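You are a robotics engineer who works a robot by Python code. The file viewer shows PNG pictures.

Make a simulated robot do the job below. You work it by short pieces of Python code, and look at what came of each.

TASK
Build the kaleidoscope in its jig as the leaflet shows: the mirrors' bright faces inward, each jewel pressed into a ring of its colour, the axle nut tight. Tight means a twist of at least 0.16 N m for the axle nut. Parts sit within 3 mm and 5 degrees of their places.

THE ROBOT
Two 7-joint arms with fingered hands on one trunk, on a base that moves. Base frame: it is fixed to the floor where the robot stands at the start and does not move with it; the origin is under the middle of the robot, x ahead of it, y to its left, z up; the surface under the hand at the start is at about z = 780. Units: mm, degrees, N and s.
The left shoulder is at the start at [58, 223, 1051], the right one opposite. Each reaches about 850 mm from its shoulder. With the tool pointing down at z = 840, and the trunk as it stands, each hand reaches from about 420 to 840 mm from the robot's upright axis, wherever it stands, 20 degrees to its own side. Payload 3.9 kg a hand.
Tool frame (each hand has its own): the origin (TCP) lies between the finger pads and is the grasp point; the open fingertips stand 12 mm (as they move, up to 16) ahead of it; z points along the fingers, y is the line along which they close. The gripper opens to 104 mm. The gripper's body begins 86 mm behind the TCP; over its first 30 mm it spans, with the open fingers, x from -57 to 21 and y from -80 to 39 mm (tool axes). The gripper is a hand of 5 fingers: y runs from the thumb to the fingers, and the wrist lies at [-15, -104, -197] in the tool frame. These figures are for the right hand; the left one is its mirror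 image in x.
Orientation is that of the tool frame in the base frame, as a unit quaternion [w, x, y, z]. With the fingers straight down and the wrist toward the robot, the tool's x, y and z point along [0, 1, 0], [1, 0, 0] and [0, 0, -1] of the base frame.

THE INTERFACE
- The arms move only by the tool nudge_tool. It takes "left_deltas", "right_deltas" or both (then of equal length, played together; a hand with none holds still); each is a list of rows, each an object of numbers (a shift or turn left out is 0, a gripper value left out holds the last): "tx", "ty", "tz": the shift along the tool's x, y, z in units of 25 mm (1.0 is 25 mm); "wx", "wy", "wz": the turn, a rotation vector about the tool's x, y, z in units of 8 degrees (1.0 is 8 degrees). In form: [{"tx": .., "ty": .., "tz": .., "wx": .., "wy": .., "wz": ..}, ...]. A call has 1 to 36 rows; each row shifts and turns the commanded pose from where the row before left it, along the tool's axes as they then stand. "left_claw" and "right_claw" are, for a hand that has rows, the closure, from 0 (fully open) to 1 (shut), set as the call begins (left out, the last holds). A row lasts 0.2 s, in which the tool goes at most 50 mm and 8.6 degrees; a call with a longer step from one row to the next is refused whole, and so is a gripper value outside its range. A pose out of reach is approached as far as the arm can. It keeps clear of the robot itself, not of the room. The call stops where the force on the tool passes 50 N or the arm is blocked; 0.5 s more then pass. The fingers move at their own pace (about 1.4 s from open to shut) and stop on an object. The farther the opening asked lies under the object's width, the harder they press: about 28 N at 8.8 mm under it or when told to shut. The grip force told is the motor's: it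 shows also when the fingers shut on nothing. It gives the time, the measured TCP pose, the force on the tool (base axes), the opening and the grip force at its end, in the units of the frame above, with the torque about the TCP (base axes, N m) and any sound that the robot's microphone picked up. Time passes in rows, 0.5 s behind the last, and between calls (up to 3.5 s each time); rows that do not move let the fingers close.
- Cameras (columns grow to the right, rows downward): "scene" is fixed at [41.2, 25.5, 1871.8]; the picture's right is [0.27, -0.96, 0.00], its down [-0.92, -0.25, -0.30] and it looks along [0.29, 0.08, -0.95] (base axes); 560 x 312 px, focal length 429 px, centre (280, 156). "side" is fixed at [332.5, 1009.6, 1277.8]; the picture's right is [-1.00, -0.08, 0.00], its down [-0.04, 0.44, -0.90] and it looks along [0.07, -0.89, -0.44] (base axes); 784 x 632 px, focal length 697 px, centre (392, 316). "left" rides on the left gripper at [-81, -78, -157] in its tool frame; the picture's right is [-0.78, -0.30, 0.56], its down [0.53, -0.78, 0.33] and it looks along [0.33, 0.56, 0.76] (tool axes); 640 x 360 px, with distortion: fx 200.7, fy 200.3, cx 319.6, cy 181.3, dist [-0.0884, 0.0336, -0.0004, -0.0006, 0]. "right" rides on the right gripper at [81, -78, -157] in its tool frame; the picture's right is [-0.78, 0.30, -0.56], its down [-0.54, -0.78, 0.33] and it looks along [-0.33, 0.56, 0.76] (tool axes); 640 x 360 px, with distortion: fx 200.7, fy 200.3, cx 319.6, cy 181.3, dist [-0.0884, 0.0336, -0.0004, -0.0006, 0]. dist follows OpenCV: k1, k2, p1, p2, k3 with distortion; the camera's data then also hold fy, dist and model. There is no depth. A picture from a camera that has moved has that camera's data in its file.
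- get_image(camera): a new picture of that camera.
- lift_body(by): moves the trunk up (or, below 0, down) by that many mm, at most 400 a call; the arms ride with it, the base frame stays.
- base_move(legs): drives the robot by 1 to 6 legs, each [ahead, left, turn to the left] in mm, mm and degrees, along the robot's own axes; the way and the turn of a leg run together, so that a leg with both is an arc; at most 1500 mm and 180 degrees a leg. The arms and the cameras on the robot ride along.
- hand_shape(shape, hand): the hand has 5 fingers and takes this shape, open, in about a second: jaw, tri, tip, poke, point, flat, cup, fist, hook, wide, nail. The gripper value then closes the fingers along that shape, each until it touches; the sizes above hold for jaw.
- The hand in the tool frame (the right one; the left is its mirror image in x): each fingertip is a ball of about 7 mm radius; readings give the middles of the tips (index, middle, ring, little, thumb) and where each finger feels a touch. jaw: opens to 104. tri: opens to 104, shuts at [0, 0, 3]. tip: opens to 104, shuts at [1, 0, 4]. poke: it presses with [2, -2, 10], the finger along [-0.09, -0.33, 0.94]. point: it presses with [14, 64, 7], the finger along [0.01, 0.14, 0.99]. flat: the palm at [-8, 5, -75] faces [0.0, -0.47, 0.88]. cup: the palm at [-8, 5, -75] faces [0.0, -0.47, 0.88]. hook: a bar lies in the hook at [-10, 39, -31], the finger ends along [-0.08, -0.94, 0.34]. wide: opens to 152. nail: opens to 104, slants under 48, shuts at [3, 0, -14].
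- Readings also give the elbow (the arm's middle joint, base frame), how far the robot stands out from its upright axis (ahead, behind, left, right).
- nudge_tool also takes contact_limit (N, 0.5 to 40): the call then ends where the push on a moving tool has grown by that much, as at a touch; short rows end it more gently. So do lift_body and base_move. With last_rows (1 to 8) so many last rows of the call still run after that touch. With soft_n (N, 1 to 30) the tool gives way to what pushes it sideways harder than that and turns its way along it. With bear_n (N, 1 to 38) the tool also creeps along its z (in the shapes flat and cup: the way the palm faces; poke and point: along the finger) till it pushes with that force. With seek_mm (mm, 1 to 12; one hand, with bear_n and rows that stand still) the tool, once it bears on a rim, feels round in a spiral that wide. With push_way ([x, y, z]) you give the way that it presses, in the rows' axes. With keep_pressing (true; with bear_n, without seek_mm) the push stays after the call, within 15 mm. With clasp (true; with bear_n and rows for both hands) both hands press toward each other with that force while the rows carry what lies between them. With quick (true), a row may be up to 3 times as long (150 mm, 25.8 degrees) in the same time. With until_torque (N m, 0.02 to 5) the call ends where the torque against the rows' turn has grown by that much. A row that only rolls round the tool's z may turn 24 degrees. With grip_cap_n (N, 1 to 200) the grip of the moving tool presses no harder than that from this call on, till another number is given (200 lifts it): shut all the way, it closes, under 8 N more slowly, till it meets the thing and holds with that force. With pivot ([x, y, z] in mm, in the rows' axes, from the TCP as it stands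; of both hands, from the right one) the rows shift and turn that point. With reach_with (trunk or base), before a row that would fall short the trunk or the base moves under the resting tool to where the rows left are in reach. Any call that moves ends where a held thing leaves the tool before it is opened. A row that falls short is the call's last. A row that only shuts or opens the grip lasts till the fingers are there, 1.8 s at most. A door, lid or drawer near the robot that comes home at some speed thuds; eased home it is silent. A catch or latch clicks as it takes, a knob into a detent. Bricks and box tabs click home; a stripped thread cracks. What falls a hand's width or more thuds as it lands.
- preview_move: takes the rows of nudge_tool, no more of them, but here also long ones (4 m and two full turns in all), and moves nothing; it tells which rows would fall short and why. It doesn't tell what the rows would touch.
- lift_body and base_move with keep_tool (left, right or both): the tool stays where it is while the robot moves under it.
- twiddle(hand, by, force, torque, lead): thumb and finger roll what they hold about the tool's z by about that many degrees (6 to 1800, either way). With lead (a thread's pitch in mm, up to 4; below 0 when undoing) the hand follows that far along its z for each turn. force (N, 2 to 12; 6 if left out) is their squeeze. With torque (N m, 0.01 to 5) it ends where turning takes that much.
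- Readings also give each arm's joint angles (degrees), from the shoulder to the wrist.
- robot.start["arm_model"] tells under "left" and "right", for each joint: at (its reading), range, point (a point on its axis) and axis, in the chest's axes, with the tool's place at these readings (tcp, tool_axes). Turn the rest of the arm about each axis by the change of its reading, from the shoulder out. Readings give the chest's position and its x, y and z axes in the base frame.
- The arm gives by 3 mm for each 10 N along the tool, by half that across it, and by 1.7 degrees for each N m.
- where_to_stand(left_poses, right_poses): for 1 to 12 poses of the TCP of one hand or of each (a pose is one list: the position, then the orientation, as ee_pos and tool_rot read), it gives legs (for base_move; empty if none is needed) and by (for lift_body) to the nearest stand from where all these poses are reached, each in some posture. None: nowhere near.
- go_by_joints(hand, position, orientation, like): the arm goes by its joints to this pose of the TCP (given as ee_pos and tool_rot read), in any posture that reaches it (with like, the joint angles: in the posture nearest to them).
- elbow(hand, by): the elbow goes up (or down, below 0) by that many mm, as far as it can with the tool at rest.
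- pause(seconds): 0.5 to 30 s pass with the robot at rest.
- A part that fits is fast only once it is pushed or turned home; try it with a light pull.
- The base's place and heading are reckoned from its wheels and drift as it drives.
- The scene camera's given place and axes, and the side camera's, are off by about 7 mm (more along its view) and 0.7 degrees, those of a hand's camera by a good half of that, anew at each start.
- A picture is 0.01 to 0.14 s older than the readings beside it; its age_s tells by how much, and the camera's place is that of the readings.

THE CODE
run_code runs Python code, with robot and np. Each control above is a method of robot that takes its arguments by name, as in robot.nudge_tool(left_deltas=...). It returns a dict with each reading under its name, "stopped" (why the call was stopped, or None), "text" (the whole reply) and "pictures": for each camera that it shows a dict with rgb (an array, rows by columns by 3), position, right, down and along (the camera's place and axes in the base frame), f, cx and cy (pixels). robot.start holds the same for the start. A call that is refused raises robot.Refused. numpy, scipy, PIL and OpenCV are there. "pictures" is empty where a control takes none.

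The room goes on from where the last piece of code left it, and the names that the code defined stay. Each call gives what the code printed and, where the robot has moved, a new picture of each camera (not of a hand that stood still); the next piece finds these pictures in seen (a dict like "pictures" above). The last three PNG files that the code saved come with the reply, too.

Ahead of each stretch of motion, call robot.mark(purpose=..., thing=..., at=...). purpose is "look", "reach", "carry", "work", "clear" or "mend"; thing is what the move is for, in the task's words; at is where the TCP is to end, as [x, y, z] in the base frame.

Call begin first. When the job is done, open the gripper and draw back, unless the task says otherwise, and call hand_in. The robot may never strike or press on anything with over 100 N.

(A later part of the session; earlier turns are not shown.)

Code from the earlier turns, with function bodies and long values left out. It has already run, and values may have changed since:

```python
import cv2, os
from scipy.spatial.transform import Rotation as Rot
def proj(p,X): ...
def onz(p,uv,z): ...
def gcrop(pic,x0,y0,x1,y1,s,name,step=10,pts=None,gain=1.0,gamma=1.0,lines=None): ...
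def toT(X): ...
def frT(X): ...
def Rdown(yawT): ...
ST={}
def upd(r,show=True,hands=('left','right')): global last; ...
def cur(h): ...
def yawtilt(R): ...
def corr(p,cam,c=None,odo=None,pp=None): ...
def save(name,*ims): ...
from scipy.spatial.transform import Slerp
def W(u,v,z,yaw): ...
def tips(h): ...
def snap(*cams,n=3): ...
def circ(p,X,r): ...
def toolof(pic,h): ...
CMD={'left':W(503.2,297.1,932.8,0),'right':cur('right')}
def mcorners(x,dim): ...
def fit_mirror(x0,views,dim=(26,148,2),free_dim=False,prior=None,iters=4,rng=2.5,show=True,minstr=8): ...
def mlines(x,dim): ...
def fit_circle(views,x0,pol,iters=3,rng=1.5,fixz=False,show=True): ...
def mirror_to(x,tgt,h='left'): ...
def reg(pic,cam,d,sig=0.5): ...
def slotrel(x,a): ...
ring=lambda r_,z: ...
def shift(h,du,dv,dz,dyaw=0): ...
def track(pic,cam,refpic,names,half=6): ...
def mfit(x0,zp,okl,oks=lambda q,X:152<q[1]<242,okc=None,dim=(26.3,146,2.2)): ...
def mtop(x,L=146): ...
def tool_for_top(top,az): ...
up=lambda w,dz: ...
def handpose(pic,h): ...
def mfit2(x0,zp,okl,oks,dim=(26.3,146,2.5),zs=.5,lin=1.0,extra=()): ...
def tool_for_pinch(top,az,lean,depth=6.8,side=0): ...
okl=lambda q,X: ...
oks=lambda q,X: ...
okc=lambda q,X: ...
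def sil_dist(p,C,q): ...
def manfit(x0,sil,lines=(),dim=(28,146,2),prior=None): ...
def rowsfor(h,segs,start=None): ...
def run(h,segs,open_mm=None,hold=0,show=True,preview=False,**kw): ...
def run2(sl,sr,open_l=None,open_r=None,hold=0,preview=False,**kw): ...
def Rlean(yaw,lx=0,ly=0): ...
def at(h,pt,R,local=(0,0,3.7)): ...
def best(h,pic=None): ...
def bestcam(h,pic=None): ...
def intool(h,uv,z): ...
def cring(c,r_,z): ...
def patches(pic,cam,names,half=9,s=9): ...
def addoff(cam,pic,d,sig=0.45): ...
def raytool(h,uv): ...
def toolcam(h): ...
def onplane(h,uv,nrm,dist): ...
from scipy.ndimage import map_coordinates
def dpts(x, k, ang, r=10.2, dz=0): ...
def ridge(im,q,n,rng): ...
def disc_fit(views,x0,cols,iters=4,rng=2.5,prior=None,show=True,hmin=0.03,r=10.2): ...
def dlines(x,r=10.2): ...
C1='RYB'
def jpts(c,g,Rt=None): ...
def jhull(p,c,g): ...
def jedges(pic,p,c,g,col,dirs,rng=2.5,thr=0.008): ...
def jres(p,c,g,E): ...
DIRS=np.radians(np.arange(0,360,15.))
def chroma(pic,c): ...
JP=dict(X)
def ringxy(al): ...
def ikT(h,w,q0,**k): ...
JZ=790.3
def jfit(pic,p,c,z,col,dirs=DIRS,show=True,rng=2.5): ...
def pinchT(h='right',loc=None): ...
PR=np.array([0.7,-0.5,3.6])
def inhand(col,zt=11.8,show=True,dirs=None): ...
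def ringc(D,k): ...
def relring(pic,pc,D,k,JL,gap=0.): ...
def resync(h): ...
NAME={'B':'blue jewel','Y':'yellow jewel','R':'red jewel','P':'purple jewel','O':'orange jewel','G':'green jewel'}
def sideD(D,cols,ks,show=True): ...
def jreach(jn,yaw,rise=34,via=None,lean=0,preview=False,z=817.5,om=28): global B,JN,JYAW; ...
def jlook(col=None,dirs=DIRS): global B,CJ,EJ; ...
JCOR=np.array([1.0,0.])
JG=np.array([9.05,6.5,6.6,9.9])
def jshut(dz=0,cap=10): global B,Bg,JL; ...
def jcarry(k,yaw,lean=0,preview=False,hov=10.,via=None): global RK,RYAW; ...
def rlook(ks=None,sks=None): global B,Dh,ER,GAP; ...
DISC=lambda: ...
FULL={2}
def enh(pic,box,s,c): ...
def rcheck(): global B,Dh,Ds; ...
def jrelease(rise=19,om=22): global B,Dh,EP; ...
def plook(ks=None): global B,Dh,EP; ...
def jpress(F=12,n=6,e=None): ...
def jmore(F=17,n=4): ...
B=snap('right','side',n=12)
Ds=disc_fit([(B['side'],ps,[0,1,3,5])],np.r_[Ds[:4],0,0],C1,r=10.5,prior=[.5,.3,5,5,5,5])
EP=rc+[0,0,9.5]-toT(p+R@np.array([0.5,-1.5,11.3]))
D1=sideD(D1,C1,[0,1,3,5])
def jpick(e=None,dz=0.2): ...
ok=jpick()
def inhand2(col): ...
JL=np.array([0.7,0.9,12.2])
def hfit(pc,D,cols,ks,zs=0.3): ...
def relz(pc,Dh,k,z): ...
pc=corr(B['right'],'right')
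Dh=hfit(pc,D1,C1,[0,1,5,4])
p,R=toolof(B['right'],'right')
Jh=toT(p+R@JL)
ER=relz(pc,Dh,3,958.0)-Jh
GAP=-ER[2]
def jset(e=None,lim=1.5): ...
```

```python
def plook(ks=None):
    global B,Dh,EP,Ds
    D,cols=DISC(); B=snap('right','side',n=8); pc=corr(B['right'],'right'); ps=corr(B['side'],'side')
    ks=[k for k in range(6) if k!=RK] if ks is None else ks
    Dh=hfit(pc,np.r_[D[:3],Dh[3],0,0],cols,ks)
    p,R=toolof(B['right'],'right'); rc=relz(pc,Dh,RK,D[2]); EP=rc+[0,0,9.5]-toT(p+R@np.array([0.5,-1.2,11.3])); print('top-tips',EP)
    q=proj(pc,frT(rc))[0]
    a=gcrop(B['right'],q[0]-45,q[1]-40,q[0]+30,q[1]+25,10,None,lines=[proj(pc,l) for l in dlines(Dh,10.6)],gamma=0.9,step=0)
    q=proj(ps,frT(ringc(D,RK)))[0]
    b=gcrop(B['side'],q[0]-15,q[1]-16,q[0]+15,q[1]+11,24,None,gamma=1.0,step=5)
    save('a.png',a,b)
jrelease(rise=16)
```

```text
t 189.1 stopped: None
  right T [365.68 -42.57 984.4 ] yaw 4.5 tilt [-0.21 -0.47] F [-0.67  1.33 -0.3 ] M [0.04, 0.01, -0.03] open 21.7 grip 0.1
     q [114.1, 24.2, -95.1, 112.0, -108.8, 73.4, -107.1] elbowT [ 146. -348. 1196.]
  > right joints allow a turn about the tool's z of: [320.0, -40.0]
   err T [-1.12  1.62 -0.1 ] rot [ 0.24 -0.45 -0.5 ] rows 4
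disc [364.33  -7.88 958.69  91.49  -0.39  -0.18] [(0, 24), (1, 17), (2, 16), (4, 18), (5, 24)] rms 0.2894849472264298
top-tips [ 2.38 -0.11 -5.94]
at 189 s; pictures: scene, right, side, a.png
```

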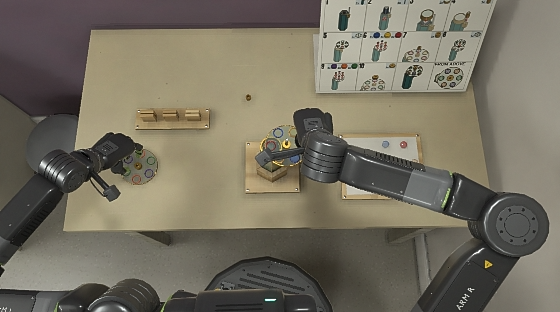

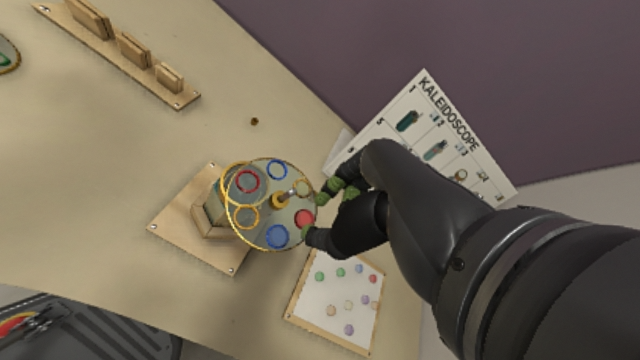

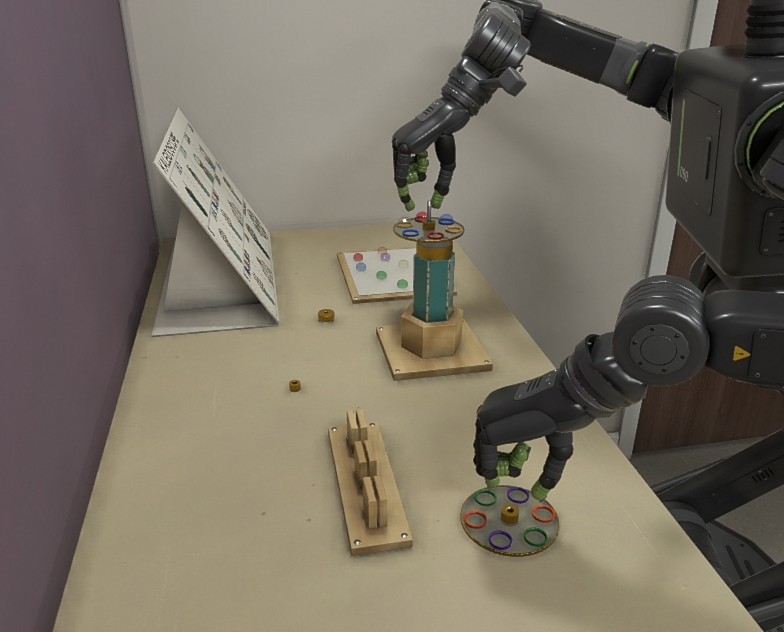

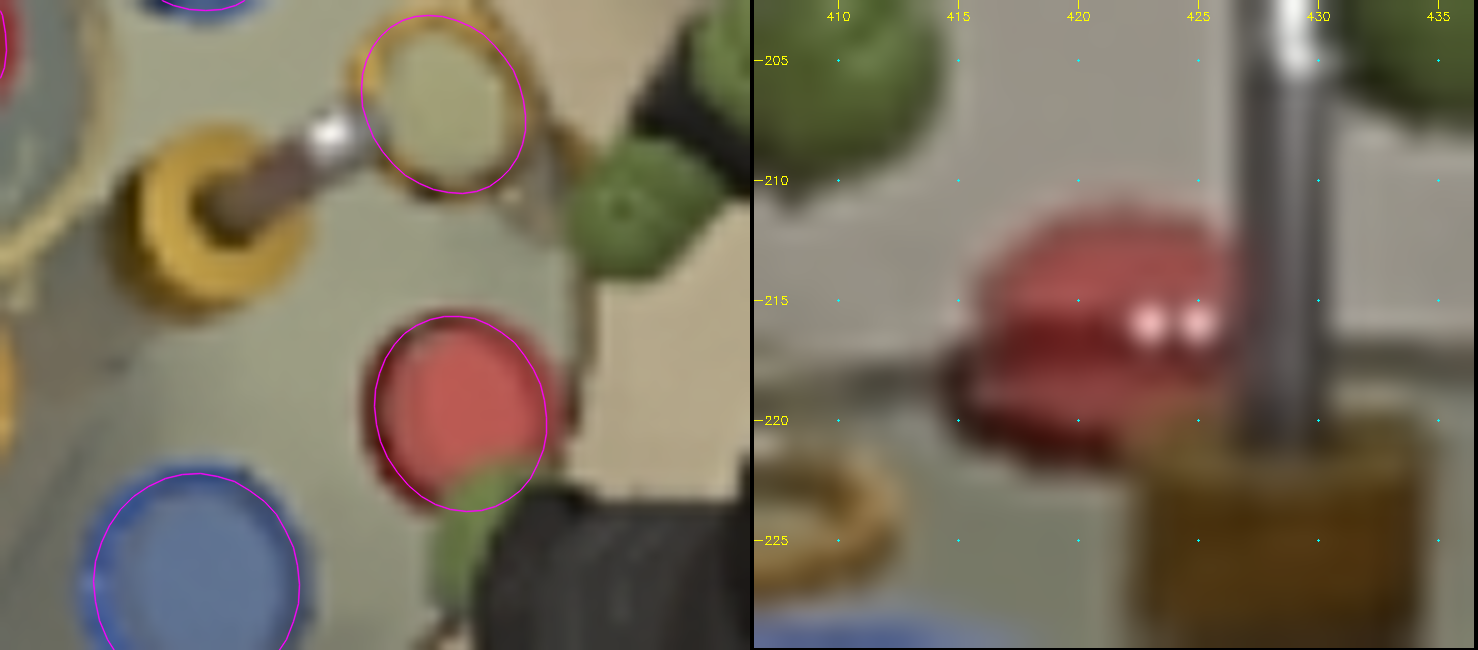

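```python
FULL.add(3); CMD['right']=(CMD['right'][0],Rdown(4))
jreach('B1',-38,rise=20,om=27)
D1=sideD(D1,C1,[0,1,5])
```

```text
t 192.1 stopped: None
  right T [ 421.72 -278.94  823.  ] yaw -37.6 tilt [-0.07 -0.51] F [-0.05 -0.19  0.3 ] M [-0.02, 0.02, -0.01] open 26.8 grip 0.0
     q [98.1, 38.0, -109.0, 96.8, -129.5, 70.8, -86.5] elbowT [ 106. -409. 1113.]
  > right joints allow a turn about the tool's z of: [120.0, -50.0]
   err T [ 0.84 -0.76  2.9 ] rot [-0.25 -0.45 -0.37] rows 12
jewel [ 420.94 -277.8 ] 20 rms 0.45 bias 0.38
pinch [ 422.01 -278.22  818.6 ] corr [-1.07  0.42] chest [-97.3, 45.9, 1109.1]
disc [363.03  -9.3  957.79  90.4    0.57   0.01] [(0, 22), (1, 19), (5, 21)] rms 0.46598469755295957
at 192 s; pictures: scene, right, side, a.png
```

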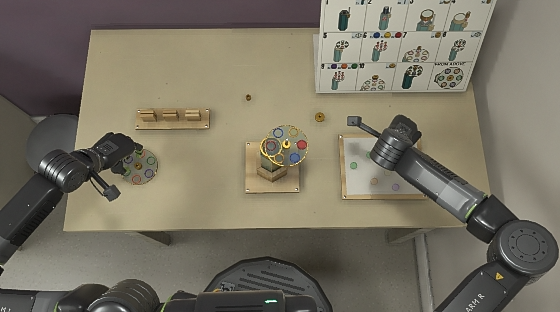

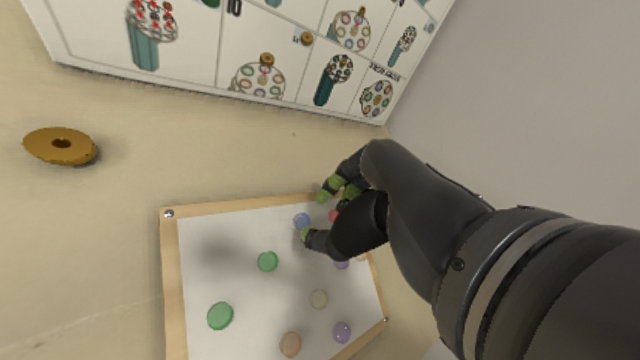

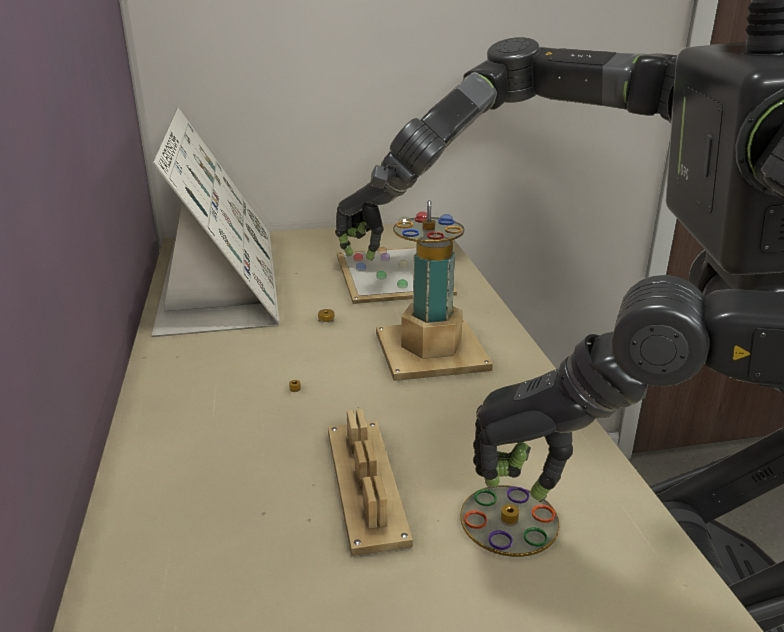

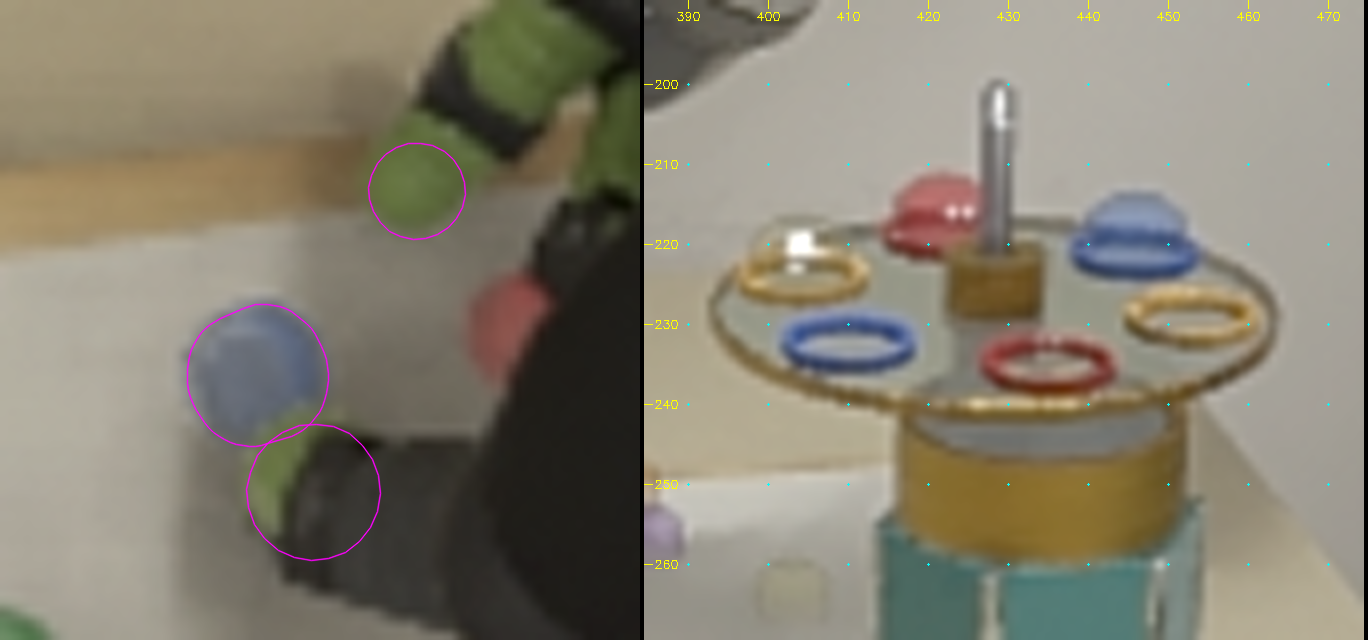

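```python
ok=jpick(e=np.array([-0.4,0.7]),dz=0.6); print(ok,last.get('right_touch'))
a_,b_=inhand2('B')
```

```text
t 194.4 stopped: stopped in row 9 (right hand): the force on the tool changed by as much as was asked; the commanded pose now lies on the row's line, as far along as the tool got
  right T [ 421.71 -279.36  801.1 ] yaw -37.6 tilt [-0.11 -0.4 ] F [-0.68 -0.95  0.7 ] M [0.04, -0.01, 0.03] open 27.1 grip 0.0
     q [96.0, 37.5, -109.6, 95.8, -131.6, 69.5, -85.2] elbowT [ 107. -407. 1100.]
  > right joints allow a turn about the tool's z of: [120.0, -50.0]
  > stopped in row 9 (right hand): the force on the tool changed by as much as was asked; the commanded pose now lies on the row's line, as far along as the tool got
   err T [ 1.23 -1.87  5.9 ] rot [-0.16 -0.38 -0.37] rows 10
t 195.9 stopped: None
  right T [ 421.59 -279.42  801.1 ] yaw -37.6 tilt [-0.11 -0.4 ] F [-0.29  0.08  0.9 ] M [0.02, 0.0, -0.03] open 14.2 grip 10.1
     q [96.0, 37.5, -109.6, 95.8, -131.6, 69.5, -85.2] elbowT [ 106. -406. 1101.]
  > left_mean force: [0.04, -0.04, 0.08]
  > right_mean force: [-0.04, -0.06, 0.2]
  > right_touch: [[0.5, 7.8, 4.4], -, -, -, [0.8, -8.3, 4.8]]
  > right joints allow a turn about the tool's z of: [120.0, -50.0]
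   err T [ 1.11 -1.94 -0.6 ] rot [-0.16 -0.38 -0.37] rows 3
[[1.2, 13.6, 4.6], [-7.7, -2.4, -52.2], [-25.5, -6.7, -60.8], [-36.1, -7.1, -66.9], [-0.2, -14.3, 3.5]]
jewel [ 422.43 -277.98] 19 rms 0.40 bias 0.33
JL [ 1.33  0.3  11.23]
True [[0.5, 7.8, 4.4], None, None, None, [0.8, -8.3, 4.8]]
jewel [ 422.72 -278.25] 12 rms 0.16 bias -0.01
jewel [ 422.43 -277.98] 19 rms 0.40 bias 0.33
[ 1.29  0.7  11.23] [ 1.33  0.3  11.23]
at 196 s; pictures: scene, right, side, a.png
```

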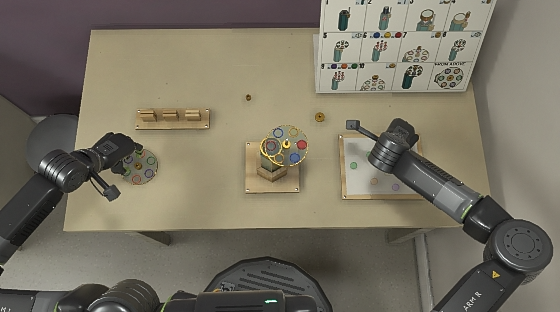

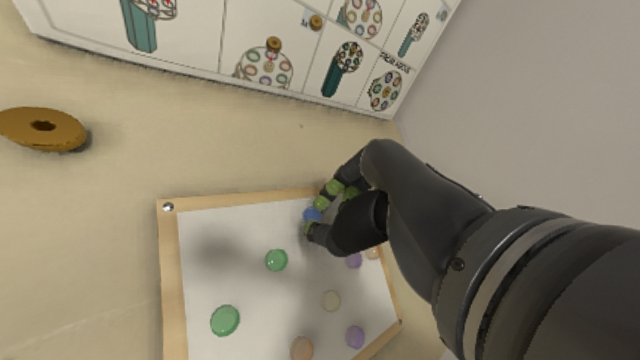

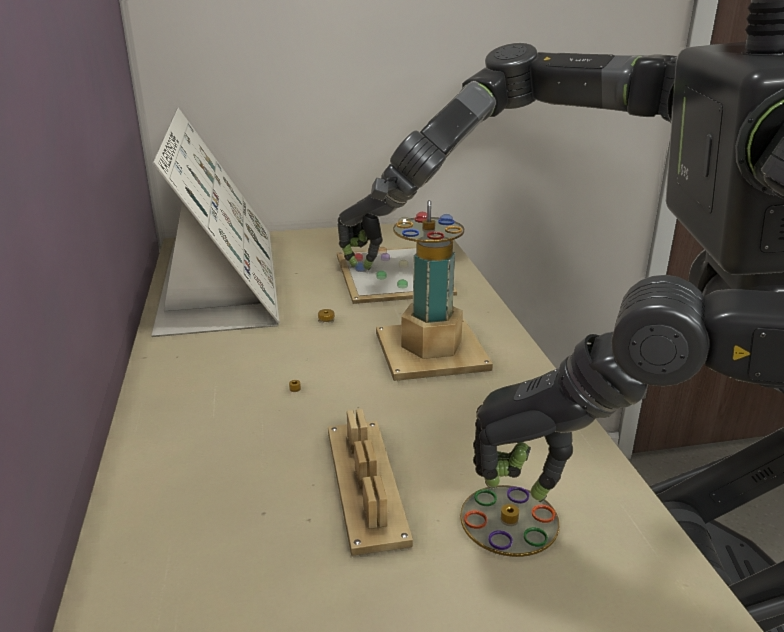

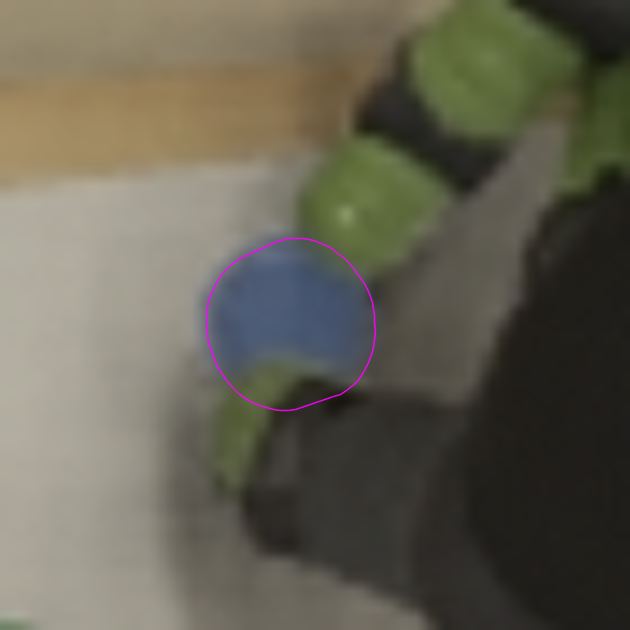

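```python
def Rring(al,yaw,lean=0,tilt=4.):
    a=np.radians(al); return Rot.from_rotvec(np.radians(tilt)*frT([-np.sin(a),np.cos(a),0])).as_matrix()@Rlean(yaw,lean)
def jcarry(k,yaw,lean=0,preview=False,hov=10.,high=22,via=None,tilt=4.):
    global RK,RG
    RK=k; D,cols=DISC(); assert cols[k%3]==JN[0]
    q=ringc(np.r_[D[:4],0,0],k); c=CMD['right']; cu=toT(c[0]); RG=Rring(D[3]+60*k,yaw,lean,tilt)
    g=at('right',[q[0],q[1],q[2]+hov],RG,local=JL); zt=toT(g[0])[2]
    sl=Slerp([0,1],Rot.from_matrix([c[1],RG])); Rm=lambda f:sl([f]).as_matrix()[0]
    if via is None: via=[W(cu[0]+.2*(q[0]-cu[0]),cu[1]+.2*(-110-cu[1]),905,Rm(.25)),W(q[0]+.15*(cu[0]-q[0]),min(q[1]-65,-100),zt+high+8,Rm(.8))]
    segs=[([up(c,9)],dict(n=1)),([up(c,30)]+via+[up(g,high),g],dict(v=32,w=6,rounding=45))]
    if preview:
        for p,R in rowsfor('right',segs)[1][-9:]: print(np.round(toT(p)),round(yawtilt(R)[0]),end='; ')
        return run('right',segs,preview=True)
    robot.mark(purpose='carry',thing=NAME[JN[0]],at=list(g[0]-[0,0,hov+2]))
    r=run('right',segs); print(ST['right_fingertips'],ST['chest position'])
    rlook()
def rlook(ks=None):
    global B,ER,Dh,GAP
    D,cols=DISC(); B=snap('right','side',n=4); pc=corr(B['right'],'right'); ps=corr(B['side'],'side')
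    ks=list(range(6)) if ks is None else ks
    Dh=hfit(pc,D,cols,[k for k in ks if k!=RK])
    p,R=toolof(B['right'],'right'); Jh=toT(p+R@JL); zb=toT(best('right')[0]+R@JL)[2]
    ER=relz(pc,Dh,RK,D[2]+Jh[2]-zb)-Jh; GAP=-ER[2]; print('ring-jewel',ER,'free fit',ringc(Dh,RK)-Jh)
    q=proj(pc,frT(Dh[:3]))[0]
    a=gcrop(B['right'],q[0]-65,q[1]-60,q[0]+65,q[1]+60,6,None,lines=[proj(pc,l) for l in dlines(Dh,10.6)]+[jhull(pc,Jh,JG)],gamma=0.8,step=0)
    rc=ringc(np.r_[D[:4],0,0],RK)
    b=gcrop(B['side'],385,175,475,250,9,None,gamma=0.8,lines=[jhull(ps,rc-ER,JG),proj(ps,dlines(np.r_[D[:4],0,0],10.5)[RK])])
    save('a.png',a,b)
JL=np.array([1.5,1.2,11.8]); D1=np.r_[363.1,-9.3,958.0,90.8,0,0]
jcarry(5,-14,high=48,preview=True)
```

```text
[ 403. -147.  993.] -23; [ 400. -124. 1013.] -21; [ 398.  -98. 1026.] -19; [ 396.  -70. 1032.] -18; [ 394.  -39. 1030.] -16; [ 393.   -9. 1027.] -15; [ 392.    7. 1011.] -14; [392.   7. 990.] -14; [392.   7. 979.] -14; 17 every row is in reach
at 196 s; pictures: scene, side
```

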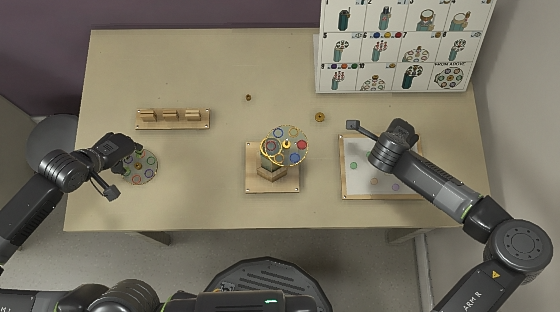

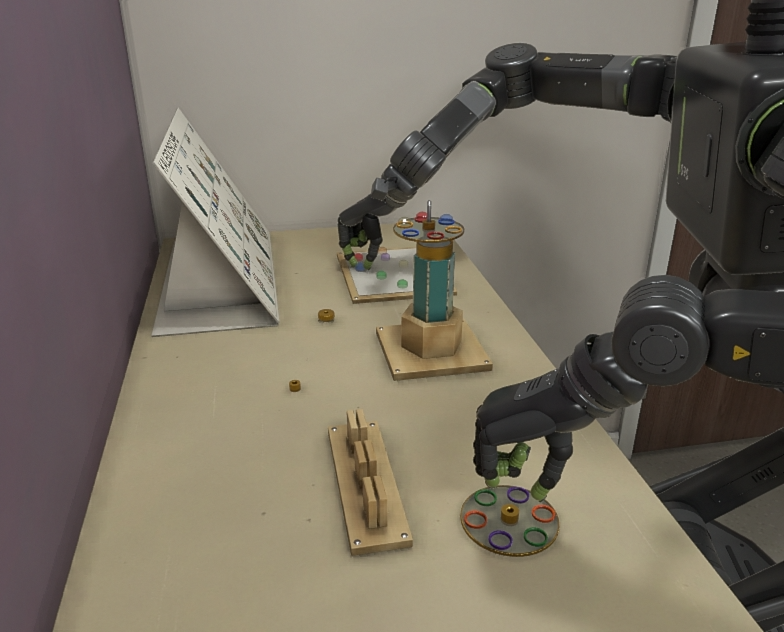

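```python
jcarry(5,-14,high=44,hov=11)
```

```text
t 199.7 stopped: None
  right T [392.04   6.27 977.7 ] yaw -13.8 tilt [-3.48 -2.44] F [ 0.1  -0.03  0.2 ] M [-0.01, 0.01, 0.01] open 13.0 grip 4.1
     q [114.6, 6.9, -96.6, 96.9, -106.4, 85.3, -91.3] elbowT [ 189. -258. 1205.]
  > right_touch: [[0.8, 8.1, 3.5], -, -, -, [1.7, -8.4, 4.3]]
  > right joints allow a turn about the tool's z of: [80.0, -60.0]
   err T [ 0.07 -1.18 -2.2 ] rot [-0.05 -0.39 -0.24] rows 17
[[1.2, 13.6, 4.6], [-7.9, -4.3, -57.0], [-24.9, -5.1, -64.4], [-35.6, -6.1, -69.5], [1.1, -15.5, 2.8]] [-98.6, 47.0, 1108.4]
disc [364.45  -8.62 957.9   91.72  -0.69  -0.19] [(0, 24), (1, 24), (2, 19), (3, 9), (4, 5)] rms 0.2824479580268428
ring-jewel [ 1.96  1.88 -8.33] free fit [ 1.79  2.2  -7.77]
at 200 s; pictures: scene, right, side, a.png
```

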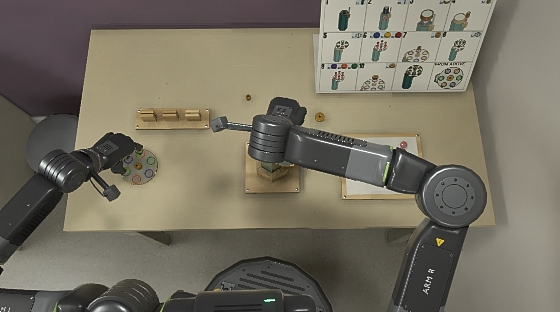

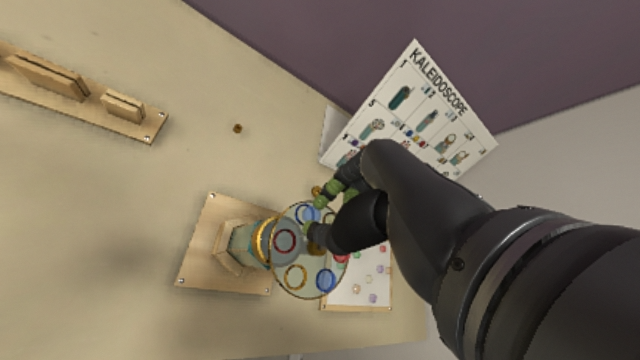

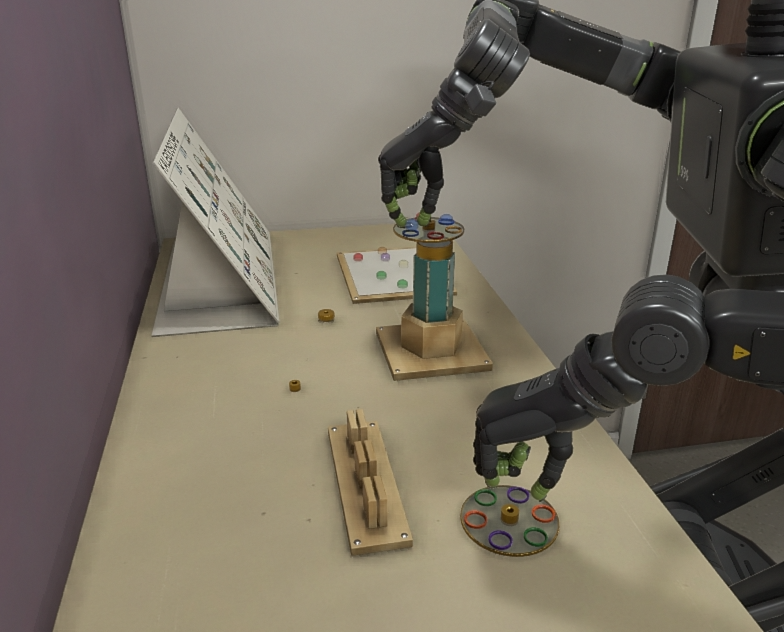

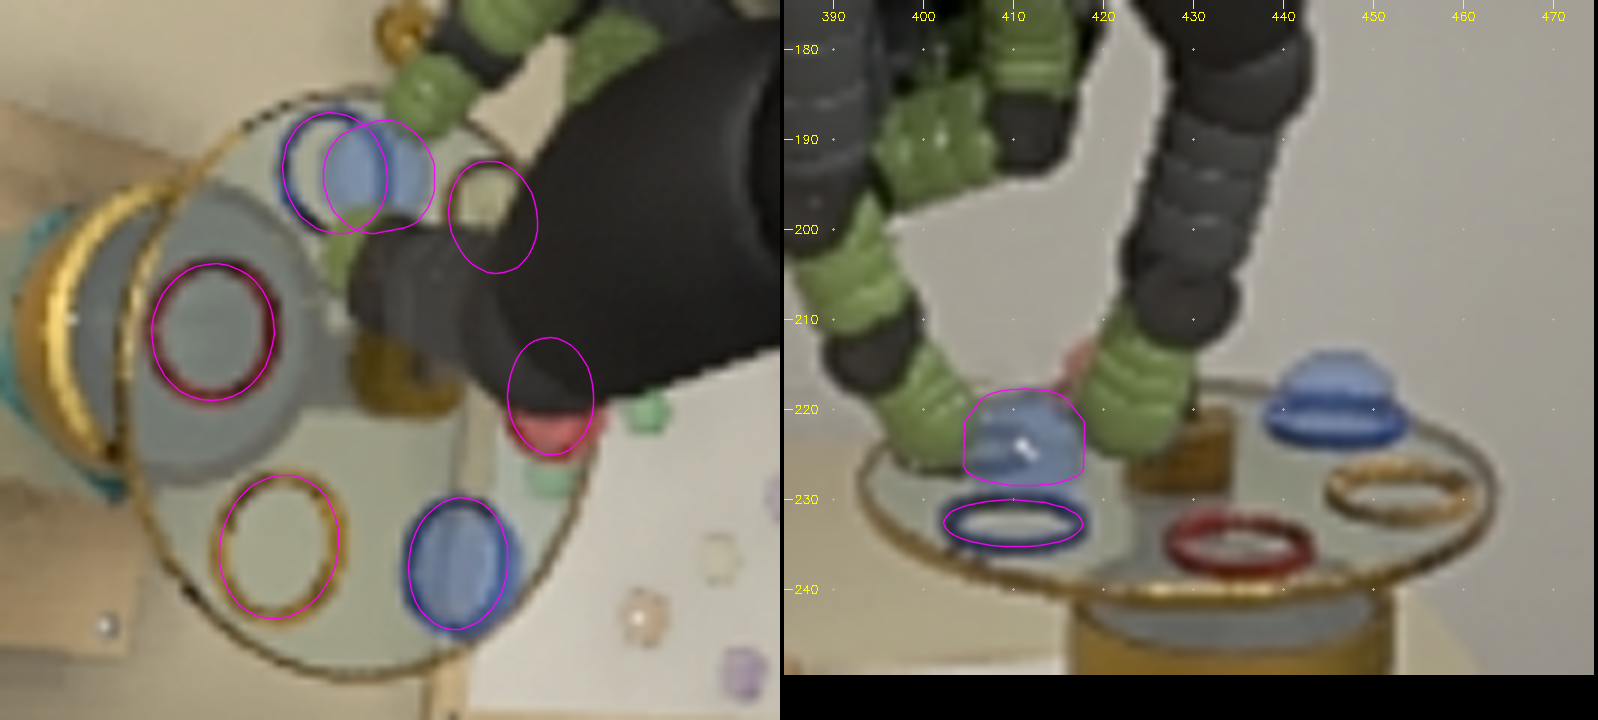

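```python
def rcheck():
    global B
    D,cols=DISC(); B=snap('right','side',n=6); ps=corr(B['side'],'side')
    q=proj(ps,frT(ringc(D,RK)))[0]
    a=gcrop(B['right'],290,190,335,235,15,None,gamma=1.0,step=5)
    b=gcrop(B['side'],q[0]-17,q[1]-22,q[0]+17,q[1]+12,20,None,gamma=1.0,step=5)
    save('a.png',a,b)
def jset(e=None,lim=2.0):
    global SN
    e=ER if e is None else e; d=GAP-2
    r=run('right',[([shift('right',e[0],e[1],-max(d-3,0))],dict(n=2,ease=False)),([shift('right',e[0],e[1],-(d+10))],dict(n=10,ease=False))],contact_limit=lim,open_mm=0,grip_cap_n=10)
    SN='snap' in r['text']
    if SN: FULL.add(RK)
    rcheck()
jset(np.array([2.1,1.8]))
```

```text
t 202.3 stopped: stopped in row 10 (right hand): the force on the tool changed by as much as was asked; the commanded pose now lies on the row's line, as far along as the tool got
  right T [394.59   9.1  966.9 ] yaw -13.8 tilt [-3.54 -2.34] F [0.41 0.72 0.3 ] M [0.03, 0.02, 0.04] open 15.1 grip 5.8
     q [113.6, 6.4, -97.4, 96.8, -107.4, 84.6, -90.7] elbowT [ 191. -255. 1201.]
  > right_touch: [[1.1, 9.1, 5.6], -, -, -, [1.0, -8.8, 3.8]]
  > right joints allow a turn about the tool's z of: [80.0, -60.0]
  > heard: snap
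  > stopped in row 10 (right hand): the force on the tool changed by as much as was asked; the commanded pose now lies on the row's line, as far along as the tool got
   err T [ 0.51 -0.16  3.32] rot [ 0.03 -0.31 -0.24] rows 12
at 202 s; pictures: scene, right, side, a.png
```

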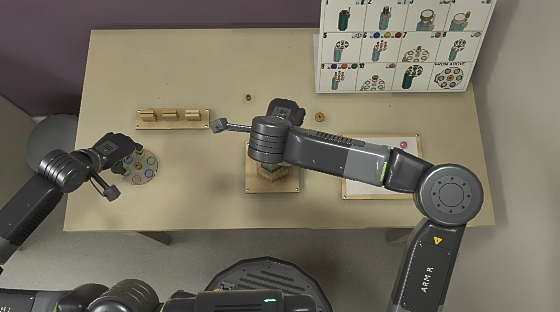

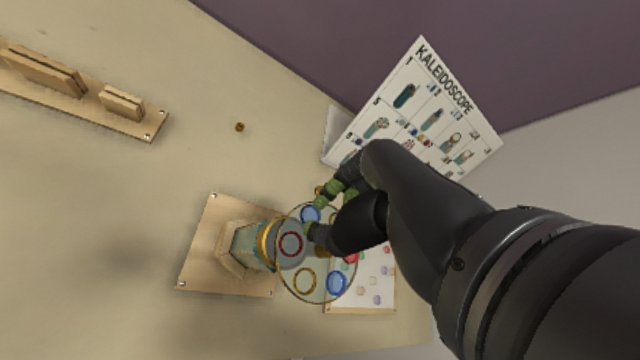

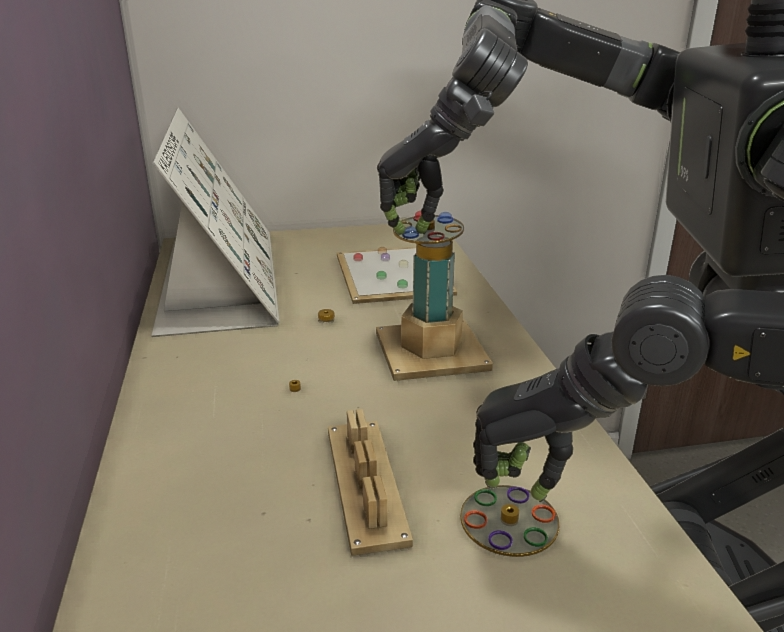

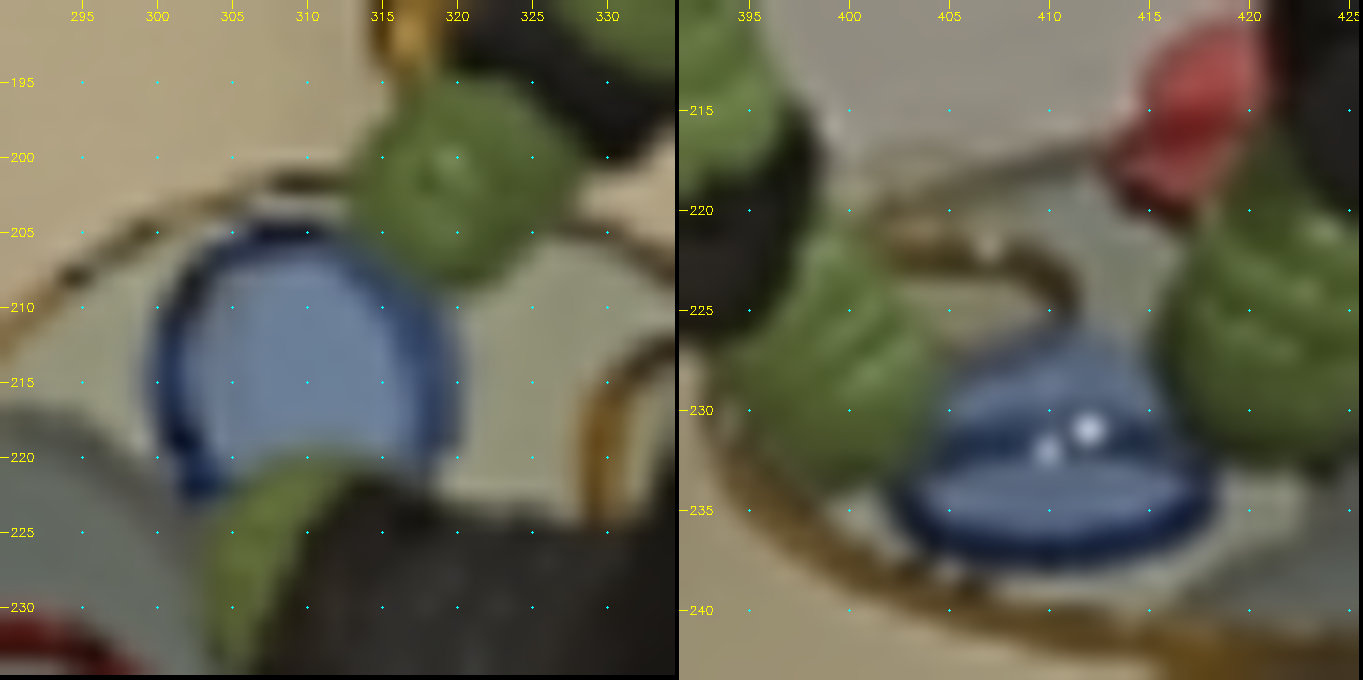

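```python
def jreach(jn,yaw,rise=34,via=None,preview=False,z=816.5,om=26,rel=False):
    global B,JN
    JN=jn; c=CMD['right']; cu=toT(c[0]); t=JP[jn]+JCOR
    g=at('right',[*t,z],Rdown(yaw),local=PR)
    sl=Slerp([0,1],Rot.from_matrix([c[1],g[1]])); Rm=lambda f:sl([f]).as_matrix()[0]
    if via is None: via=[W(cu[0]+.3*(t[0]-cu[0]),min(cu[1]-70,-115),cu[2]+rise-5,Rm(.5))]
    segs=([([up(c,2.5)],dict(n=2,ease=False))] if rel else [])+[([up(c,rise)]+via+[up(g,48),g],dict(v=38,w=7,rounding=40))]
    if preview:
        for p,R in rowsfor('right',segs)[1][:9]: print(np.round(toT(p)),round(yawtilt(R)[0]),end='; ')
        return run('right',segs,preview=True)
    robot.mark(purpose='reach',thing=NAME[jn[0]],at=list(g[0]))
    run('right',segs,open_mm=om)
    jlook()
def jlook(col=None,dirs=DIRS):
    global B,CJ,EJ
    B=snap('right','side',n=4); pc=bestcam('right'); tp=tips('right')
    CJ=jfit(B['right'],pc,JP[JN]+JCOR,JZ,col or JN[0],dirs=dirs,rng=3.5)
    if JN[0] in 'BRGP': CJ=CJ+toT(cur('right')[1]@[.5,.4,0])[:2]
    P=pinchT(); EJ=CJ-P[:2]; print('pinch',P,'corr',EJ,'chest',ST['chest position'])
    a=gcrop(B['right'],270,175,350,255,8,None,lines=[jhull(pc,[*CJ,JZ],JG),circ(pc,tp[0],6.3),circ(pc,tp[4],7.7)],gamma=0.9,step=0)
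    b=gcrop(B['side'],385,180,475,260,8,None,gamma=0.7)
    save('a.png',a,b)
jreach('R1',-30,rise=58,rel=True,preview=True)
jreach('R1',-30,rise=58,rel=True)
D1=sideD(D1,C1,[0,1,2,4,5])
```

```text
[394.   9. 967.] -14; [394.   9. 968.] -14; [394.   9. 969.] -14; [394.   9. 987.] -14; [ 394.    3. 1017.] -14; [ 396.  -25. 1024.] -16; [ 398.  -61. 1022.] -19; [ 401.  -97. 1019.] -21; [ 403. -129. 1007.] -23; 17 every row is in reach
t 206.3 stopped: None
  right T [ 420.48 -327.36  821.6 ] yaw -29.7 tilt [-0.34 -0.39] F [0.54 0.06 0.2 ] M [-0.04, 0.02, 0.01] open 27.4 grip 0.1
     q [98.6, 45.4, -108.7, 95.4, -127.9, 61.3, -100.9] elbowT [  71. -433. 1106.]
  > right joints allow a turn about the tool's z of: [120.0, -40.0]
   err T [ 1.04 -1.    2.5 ] rot [ 0.1  -0.5  -0.26] rows 17
jewel [ 418.03 -325.57] 18 rms 0.52 bias 0.39
pinch [ 420.06 -326.67  818.38] corr [-1.44  1.34] chest [-97.9, 45.1, 1107.3]
disc [363.38  -9.33 958.21  91.86   0.18   0.17] [(0, 22), (1, 20), (2, 12), (4, 11), (5, 15)] rms 0.40793383664360705
at 206 s; pictures: scene, right, side, a.png
```

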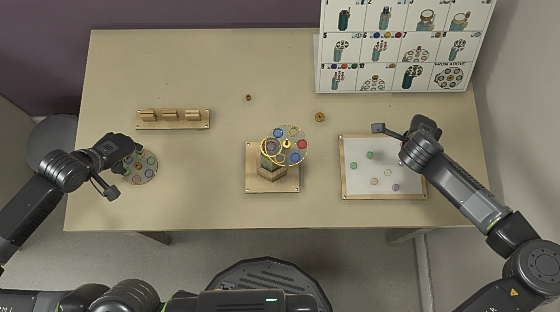

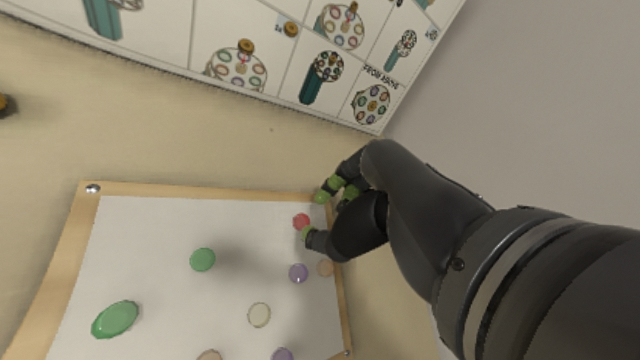

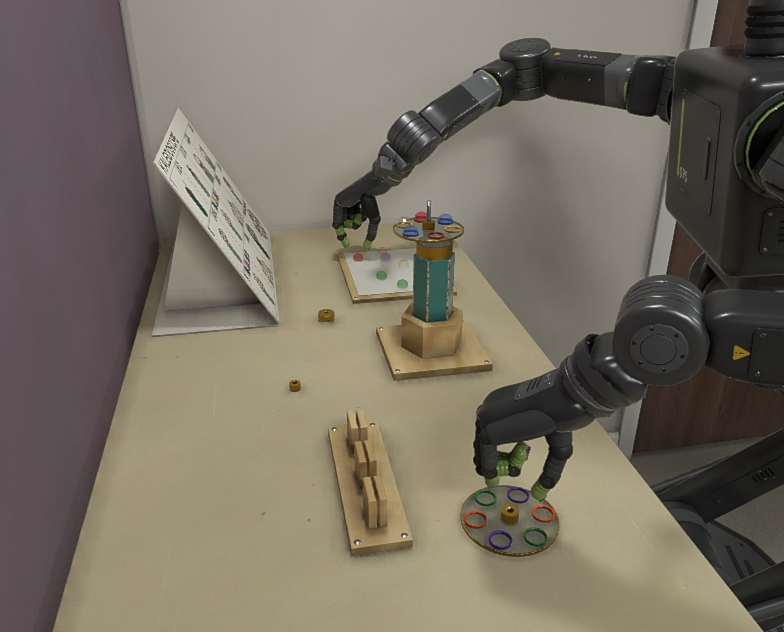

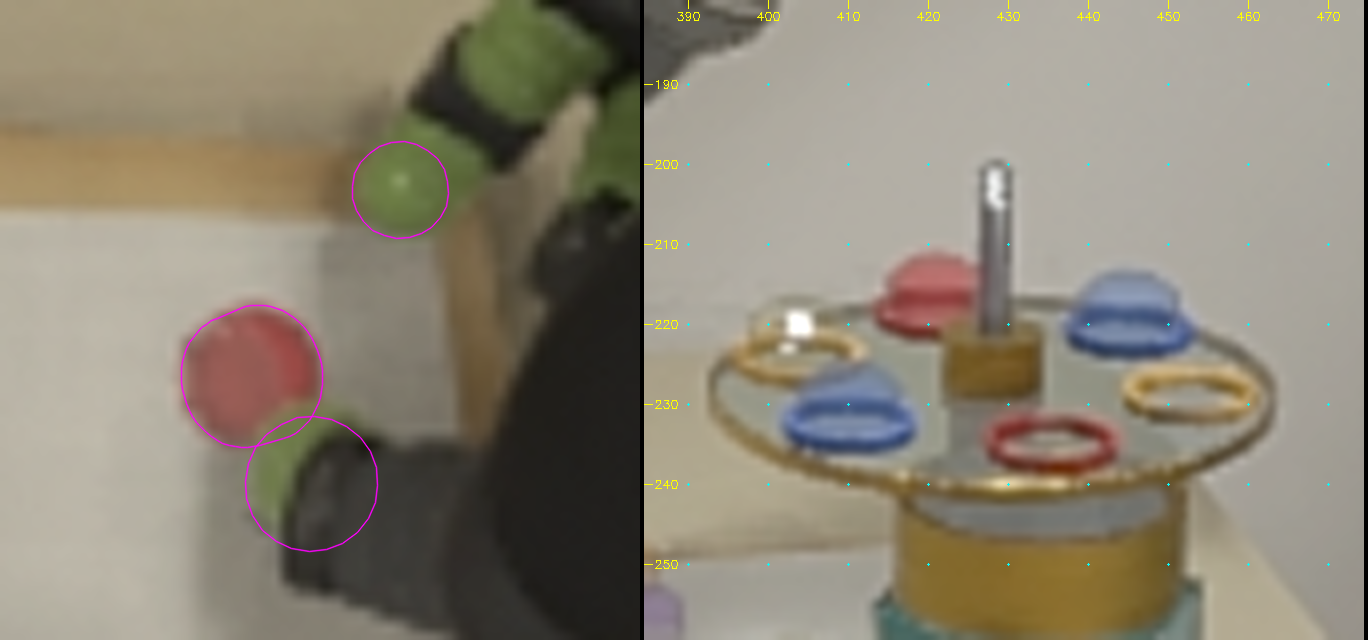

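```python
def jlset():
    global JL
    a,b=inhand2(JN[0]); t=last.get('right_touch'); m=(np.array(t[0])+np.array(t[4]))/2
    c=(a+b)/2+[.4,.5,0] if JN[0] in 'BRGP' else b+[.4,.2,0]
    zt=max(c[2],11.8); c=c+(zt-c[2])*np.array([-.48,.47,1])
    JL=np.r_[0.7*c[:2]+0.3*(m[:2]+[.3,1.1]),zt]; print('JL',JL,'touch mid',m)
ok=jpick(dz=0.6); print(ok); jlset()
jcarry(0,47,high=44,hov=11,preview=True)
```

```text
t 208.8 stopped: stopped in row 9 (right hand): the force on the tool changed by as much as was asked; the commanded pose now lies on the row's line, as far along as the tool got
  right T [ 419.05 -327.28  802.5 ] yaw -29.7 tilt [-0.34 -0.39] F [ 0.06 -0.54  0.  ] M [0.01, 0.01, -0.03] open 27.3 grip 0.1
     q [96.3, 45.1, -109.2, 94.8, -130.3, 59.9, -99.2] elbowT [  74. -433. 1098.]
  > right joints allow a turn about the tool's z of: [120.0, -40.0]
  > stopped in row 9 (right hand): the force on the tool changed by as much as was asked; the commanded pose now lies on the row's line, as far along as the tool got
   err T [ 1.05 -2.26  8.08] rot [ 0.1  -0.5  -0.26] rows 10
t 210.3 stopped: None
  right T [ 419.3 -326.   802.6] yaw -29.7 tilt [-0.34 -0.39] F [ 0.15 -0.97  0.2 ] M [0.01, 0.01, 0.0] open 14.0 grip 10.4
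     q [96.3, 44.9, -109.2, 94.7, -130.2, 60.0, -99.2] elbowT [  73. -433. 1100.]
  > left_mean force: [-0.34, 0.2, -0.09]
  > right_mean force: [0.04, 0.49, 0.3]
  > right_touch: [[-0.4, 8.1, 4.4], -, -, -, [-0.5, -10.3, 4.5]]
  > right joints allow a turn about the tool's z of: [120.0, -40.0]
   err T [ 1.3  -0.98 -0.5 ] rot [ 0.1  -0.5  -0.26] rows 3
[[0.5, 12.6, 4.0], [-7.9, -3.7, -53.1], [-24.7, -6.4, -60.7], [-36.1, -7.8, -67.3], [0.0, -15.0, 2.8]]
jewel [ 419.37 -326.6 ] 18 rms 0.38 bias 0.30
JL [-0.14  0.57 12.41]
True
jewel [ 419.88 -326.26] 15 rms 0.25 bias 0.11
jewel [ 419.32 -326.57] 17 rms 0.34 bias 0.25
[ 0.41  0.85 12.3 ] [-0.15  0.51 12.31]
JL [ 0.33  0.83 12.31] touch mid [-0.45 -1.1   4.45]
[ 379. -141. 1003.] 22; [ 374. -116. 1019.] 28; [ 370.  -88. 1028.] 33; [ 367.  -57. 1030.] 37; [ 365.  -26. 1028.] 41; [ 363.    5. 1026.] 44; [ 361.   24. 1012.] 47; [361.  25. 992.] 47; [361.  25. 981.] 47; 19 every row is in reach
at 210 s; pictures: scene, right, side, a.png
```

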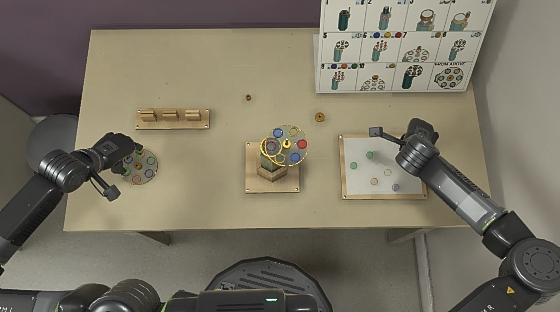

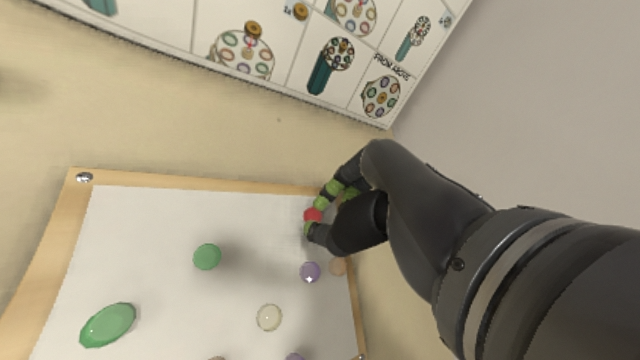

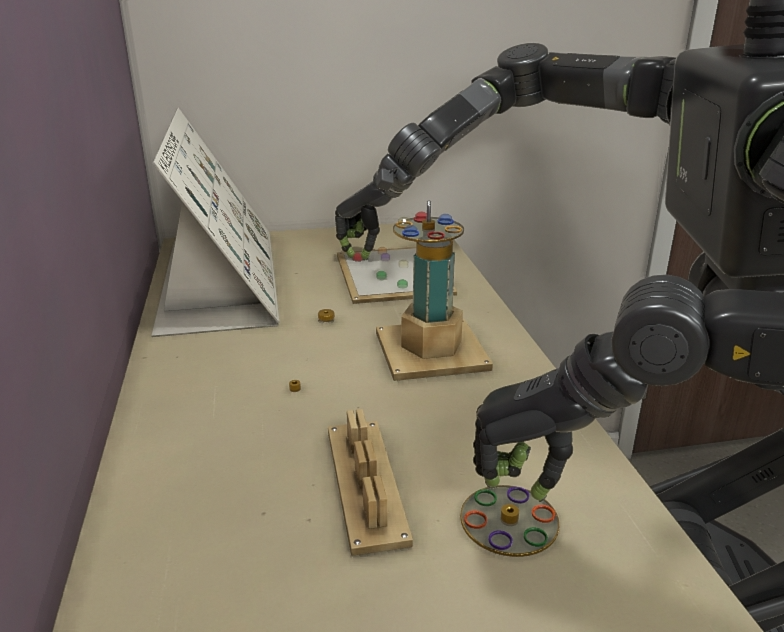

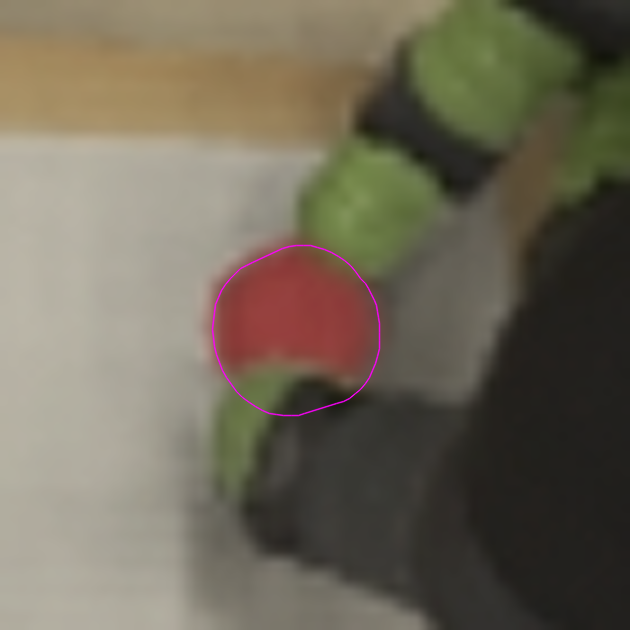

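```python
JL[0]=0.6; jcarry(0,47,high=44,hov=11)
```

```text
t 214.5 stopped: None
  right T [362.51  24.81 976.  ] yaw 47.4 tilt [ 0.07 -4.36] F [ 0.28 -0.49 -0.4 ] M [-0.03, 0.01, -0.02] open 14.0 grip 10.3
     q [111.3, 18.6, -94.2, 102.3, -91.4, 57.2, -156.0] elbowT [ 165. -323. 1188.]
  > right_touch: [[-0.4, 8.5, 4.3], -, -, -, [0.1, -9.6, 4.3]]
  > right joints allow a turn about the tool's z of: [140.0, -10.0]
   err T [ 0.93 -0.34 -4.56] rot [ 0.31 -0.21 -0.45] rows 19
[[0.5, 12.6, 4.0], [-8.0, -2.5, -57.9], [-24.8, -4.7, -64.9], [-37.1, -6.7, -70.2], [0.0, -15.0, 2.8]] [-99.7, 46.2, 1108.1]
disc [365.07  -8.47 957.49  93.    -0.84   0.44] [(1, 24), (2, 18), (3, 22), (4, 6)] rms 0.34281217800315456
ring-jewel [ 1.03  2.32 -6.7 ] free fit [ 1.24  2.31 -7.03]
at 215 s; pictures: scene, right, side, a.png
```

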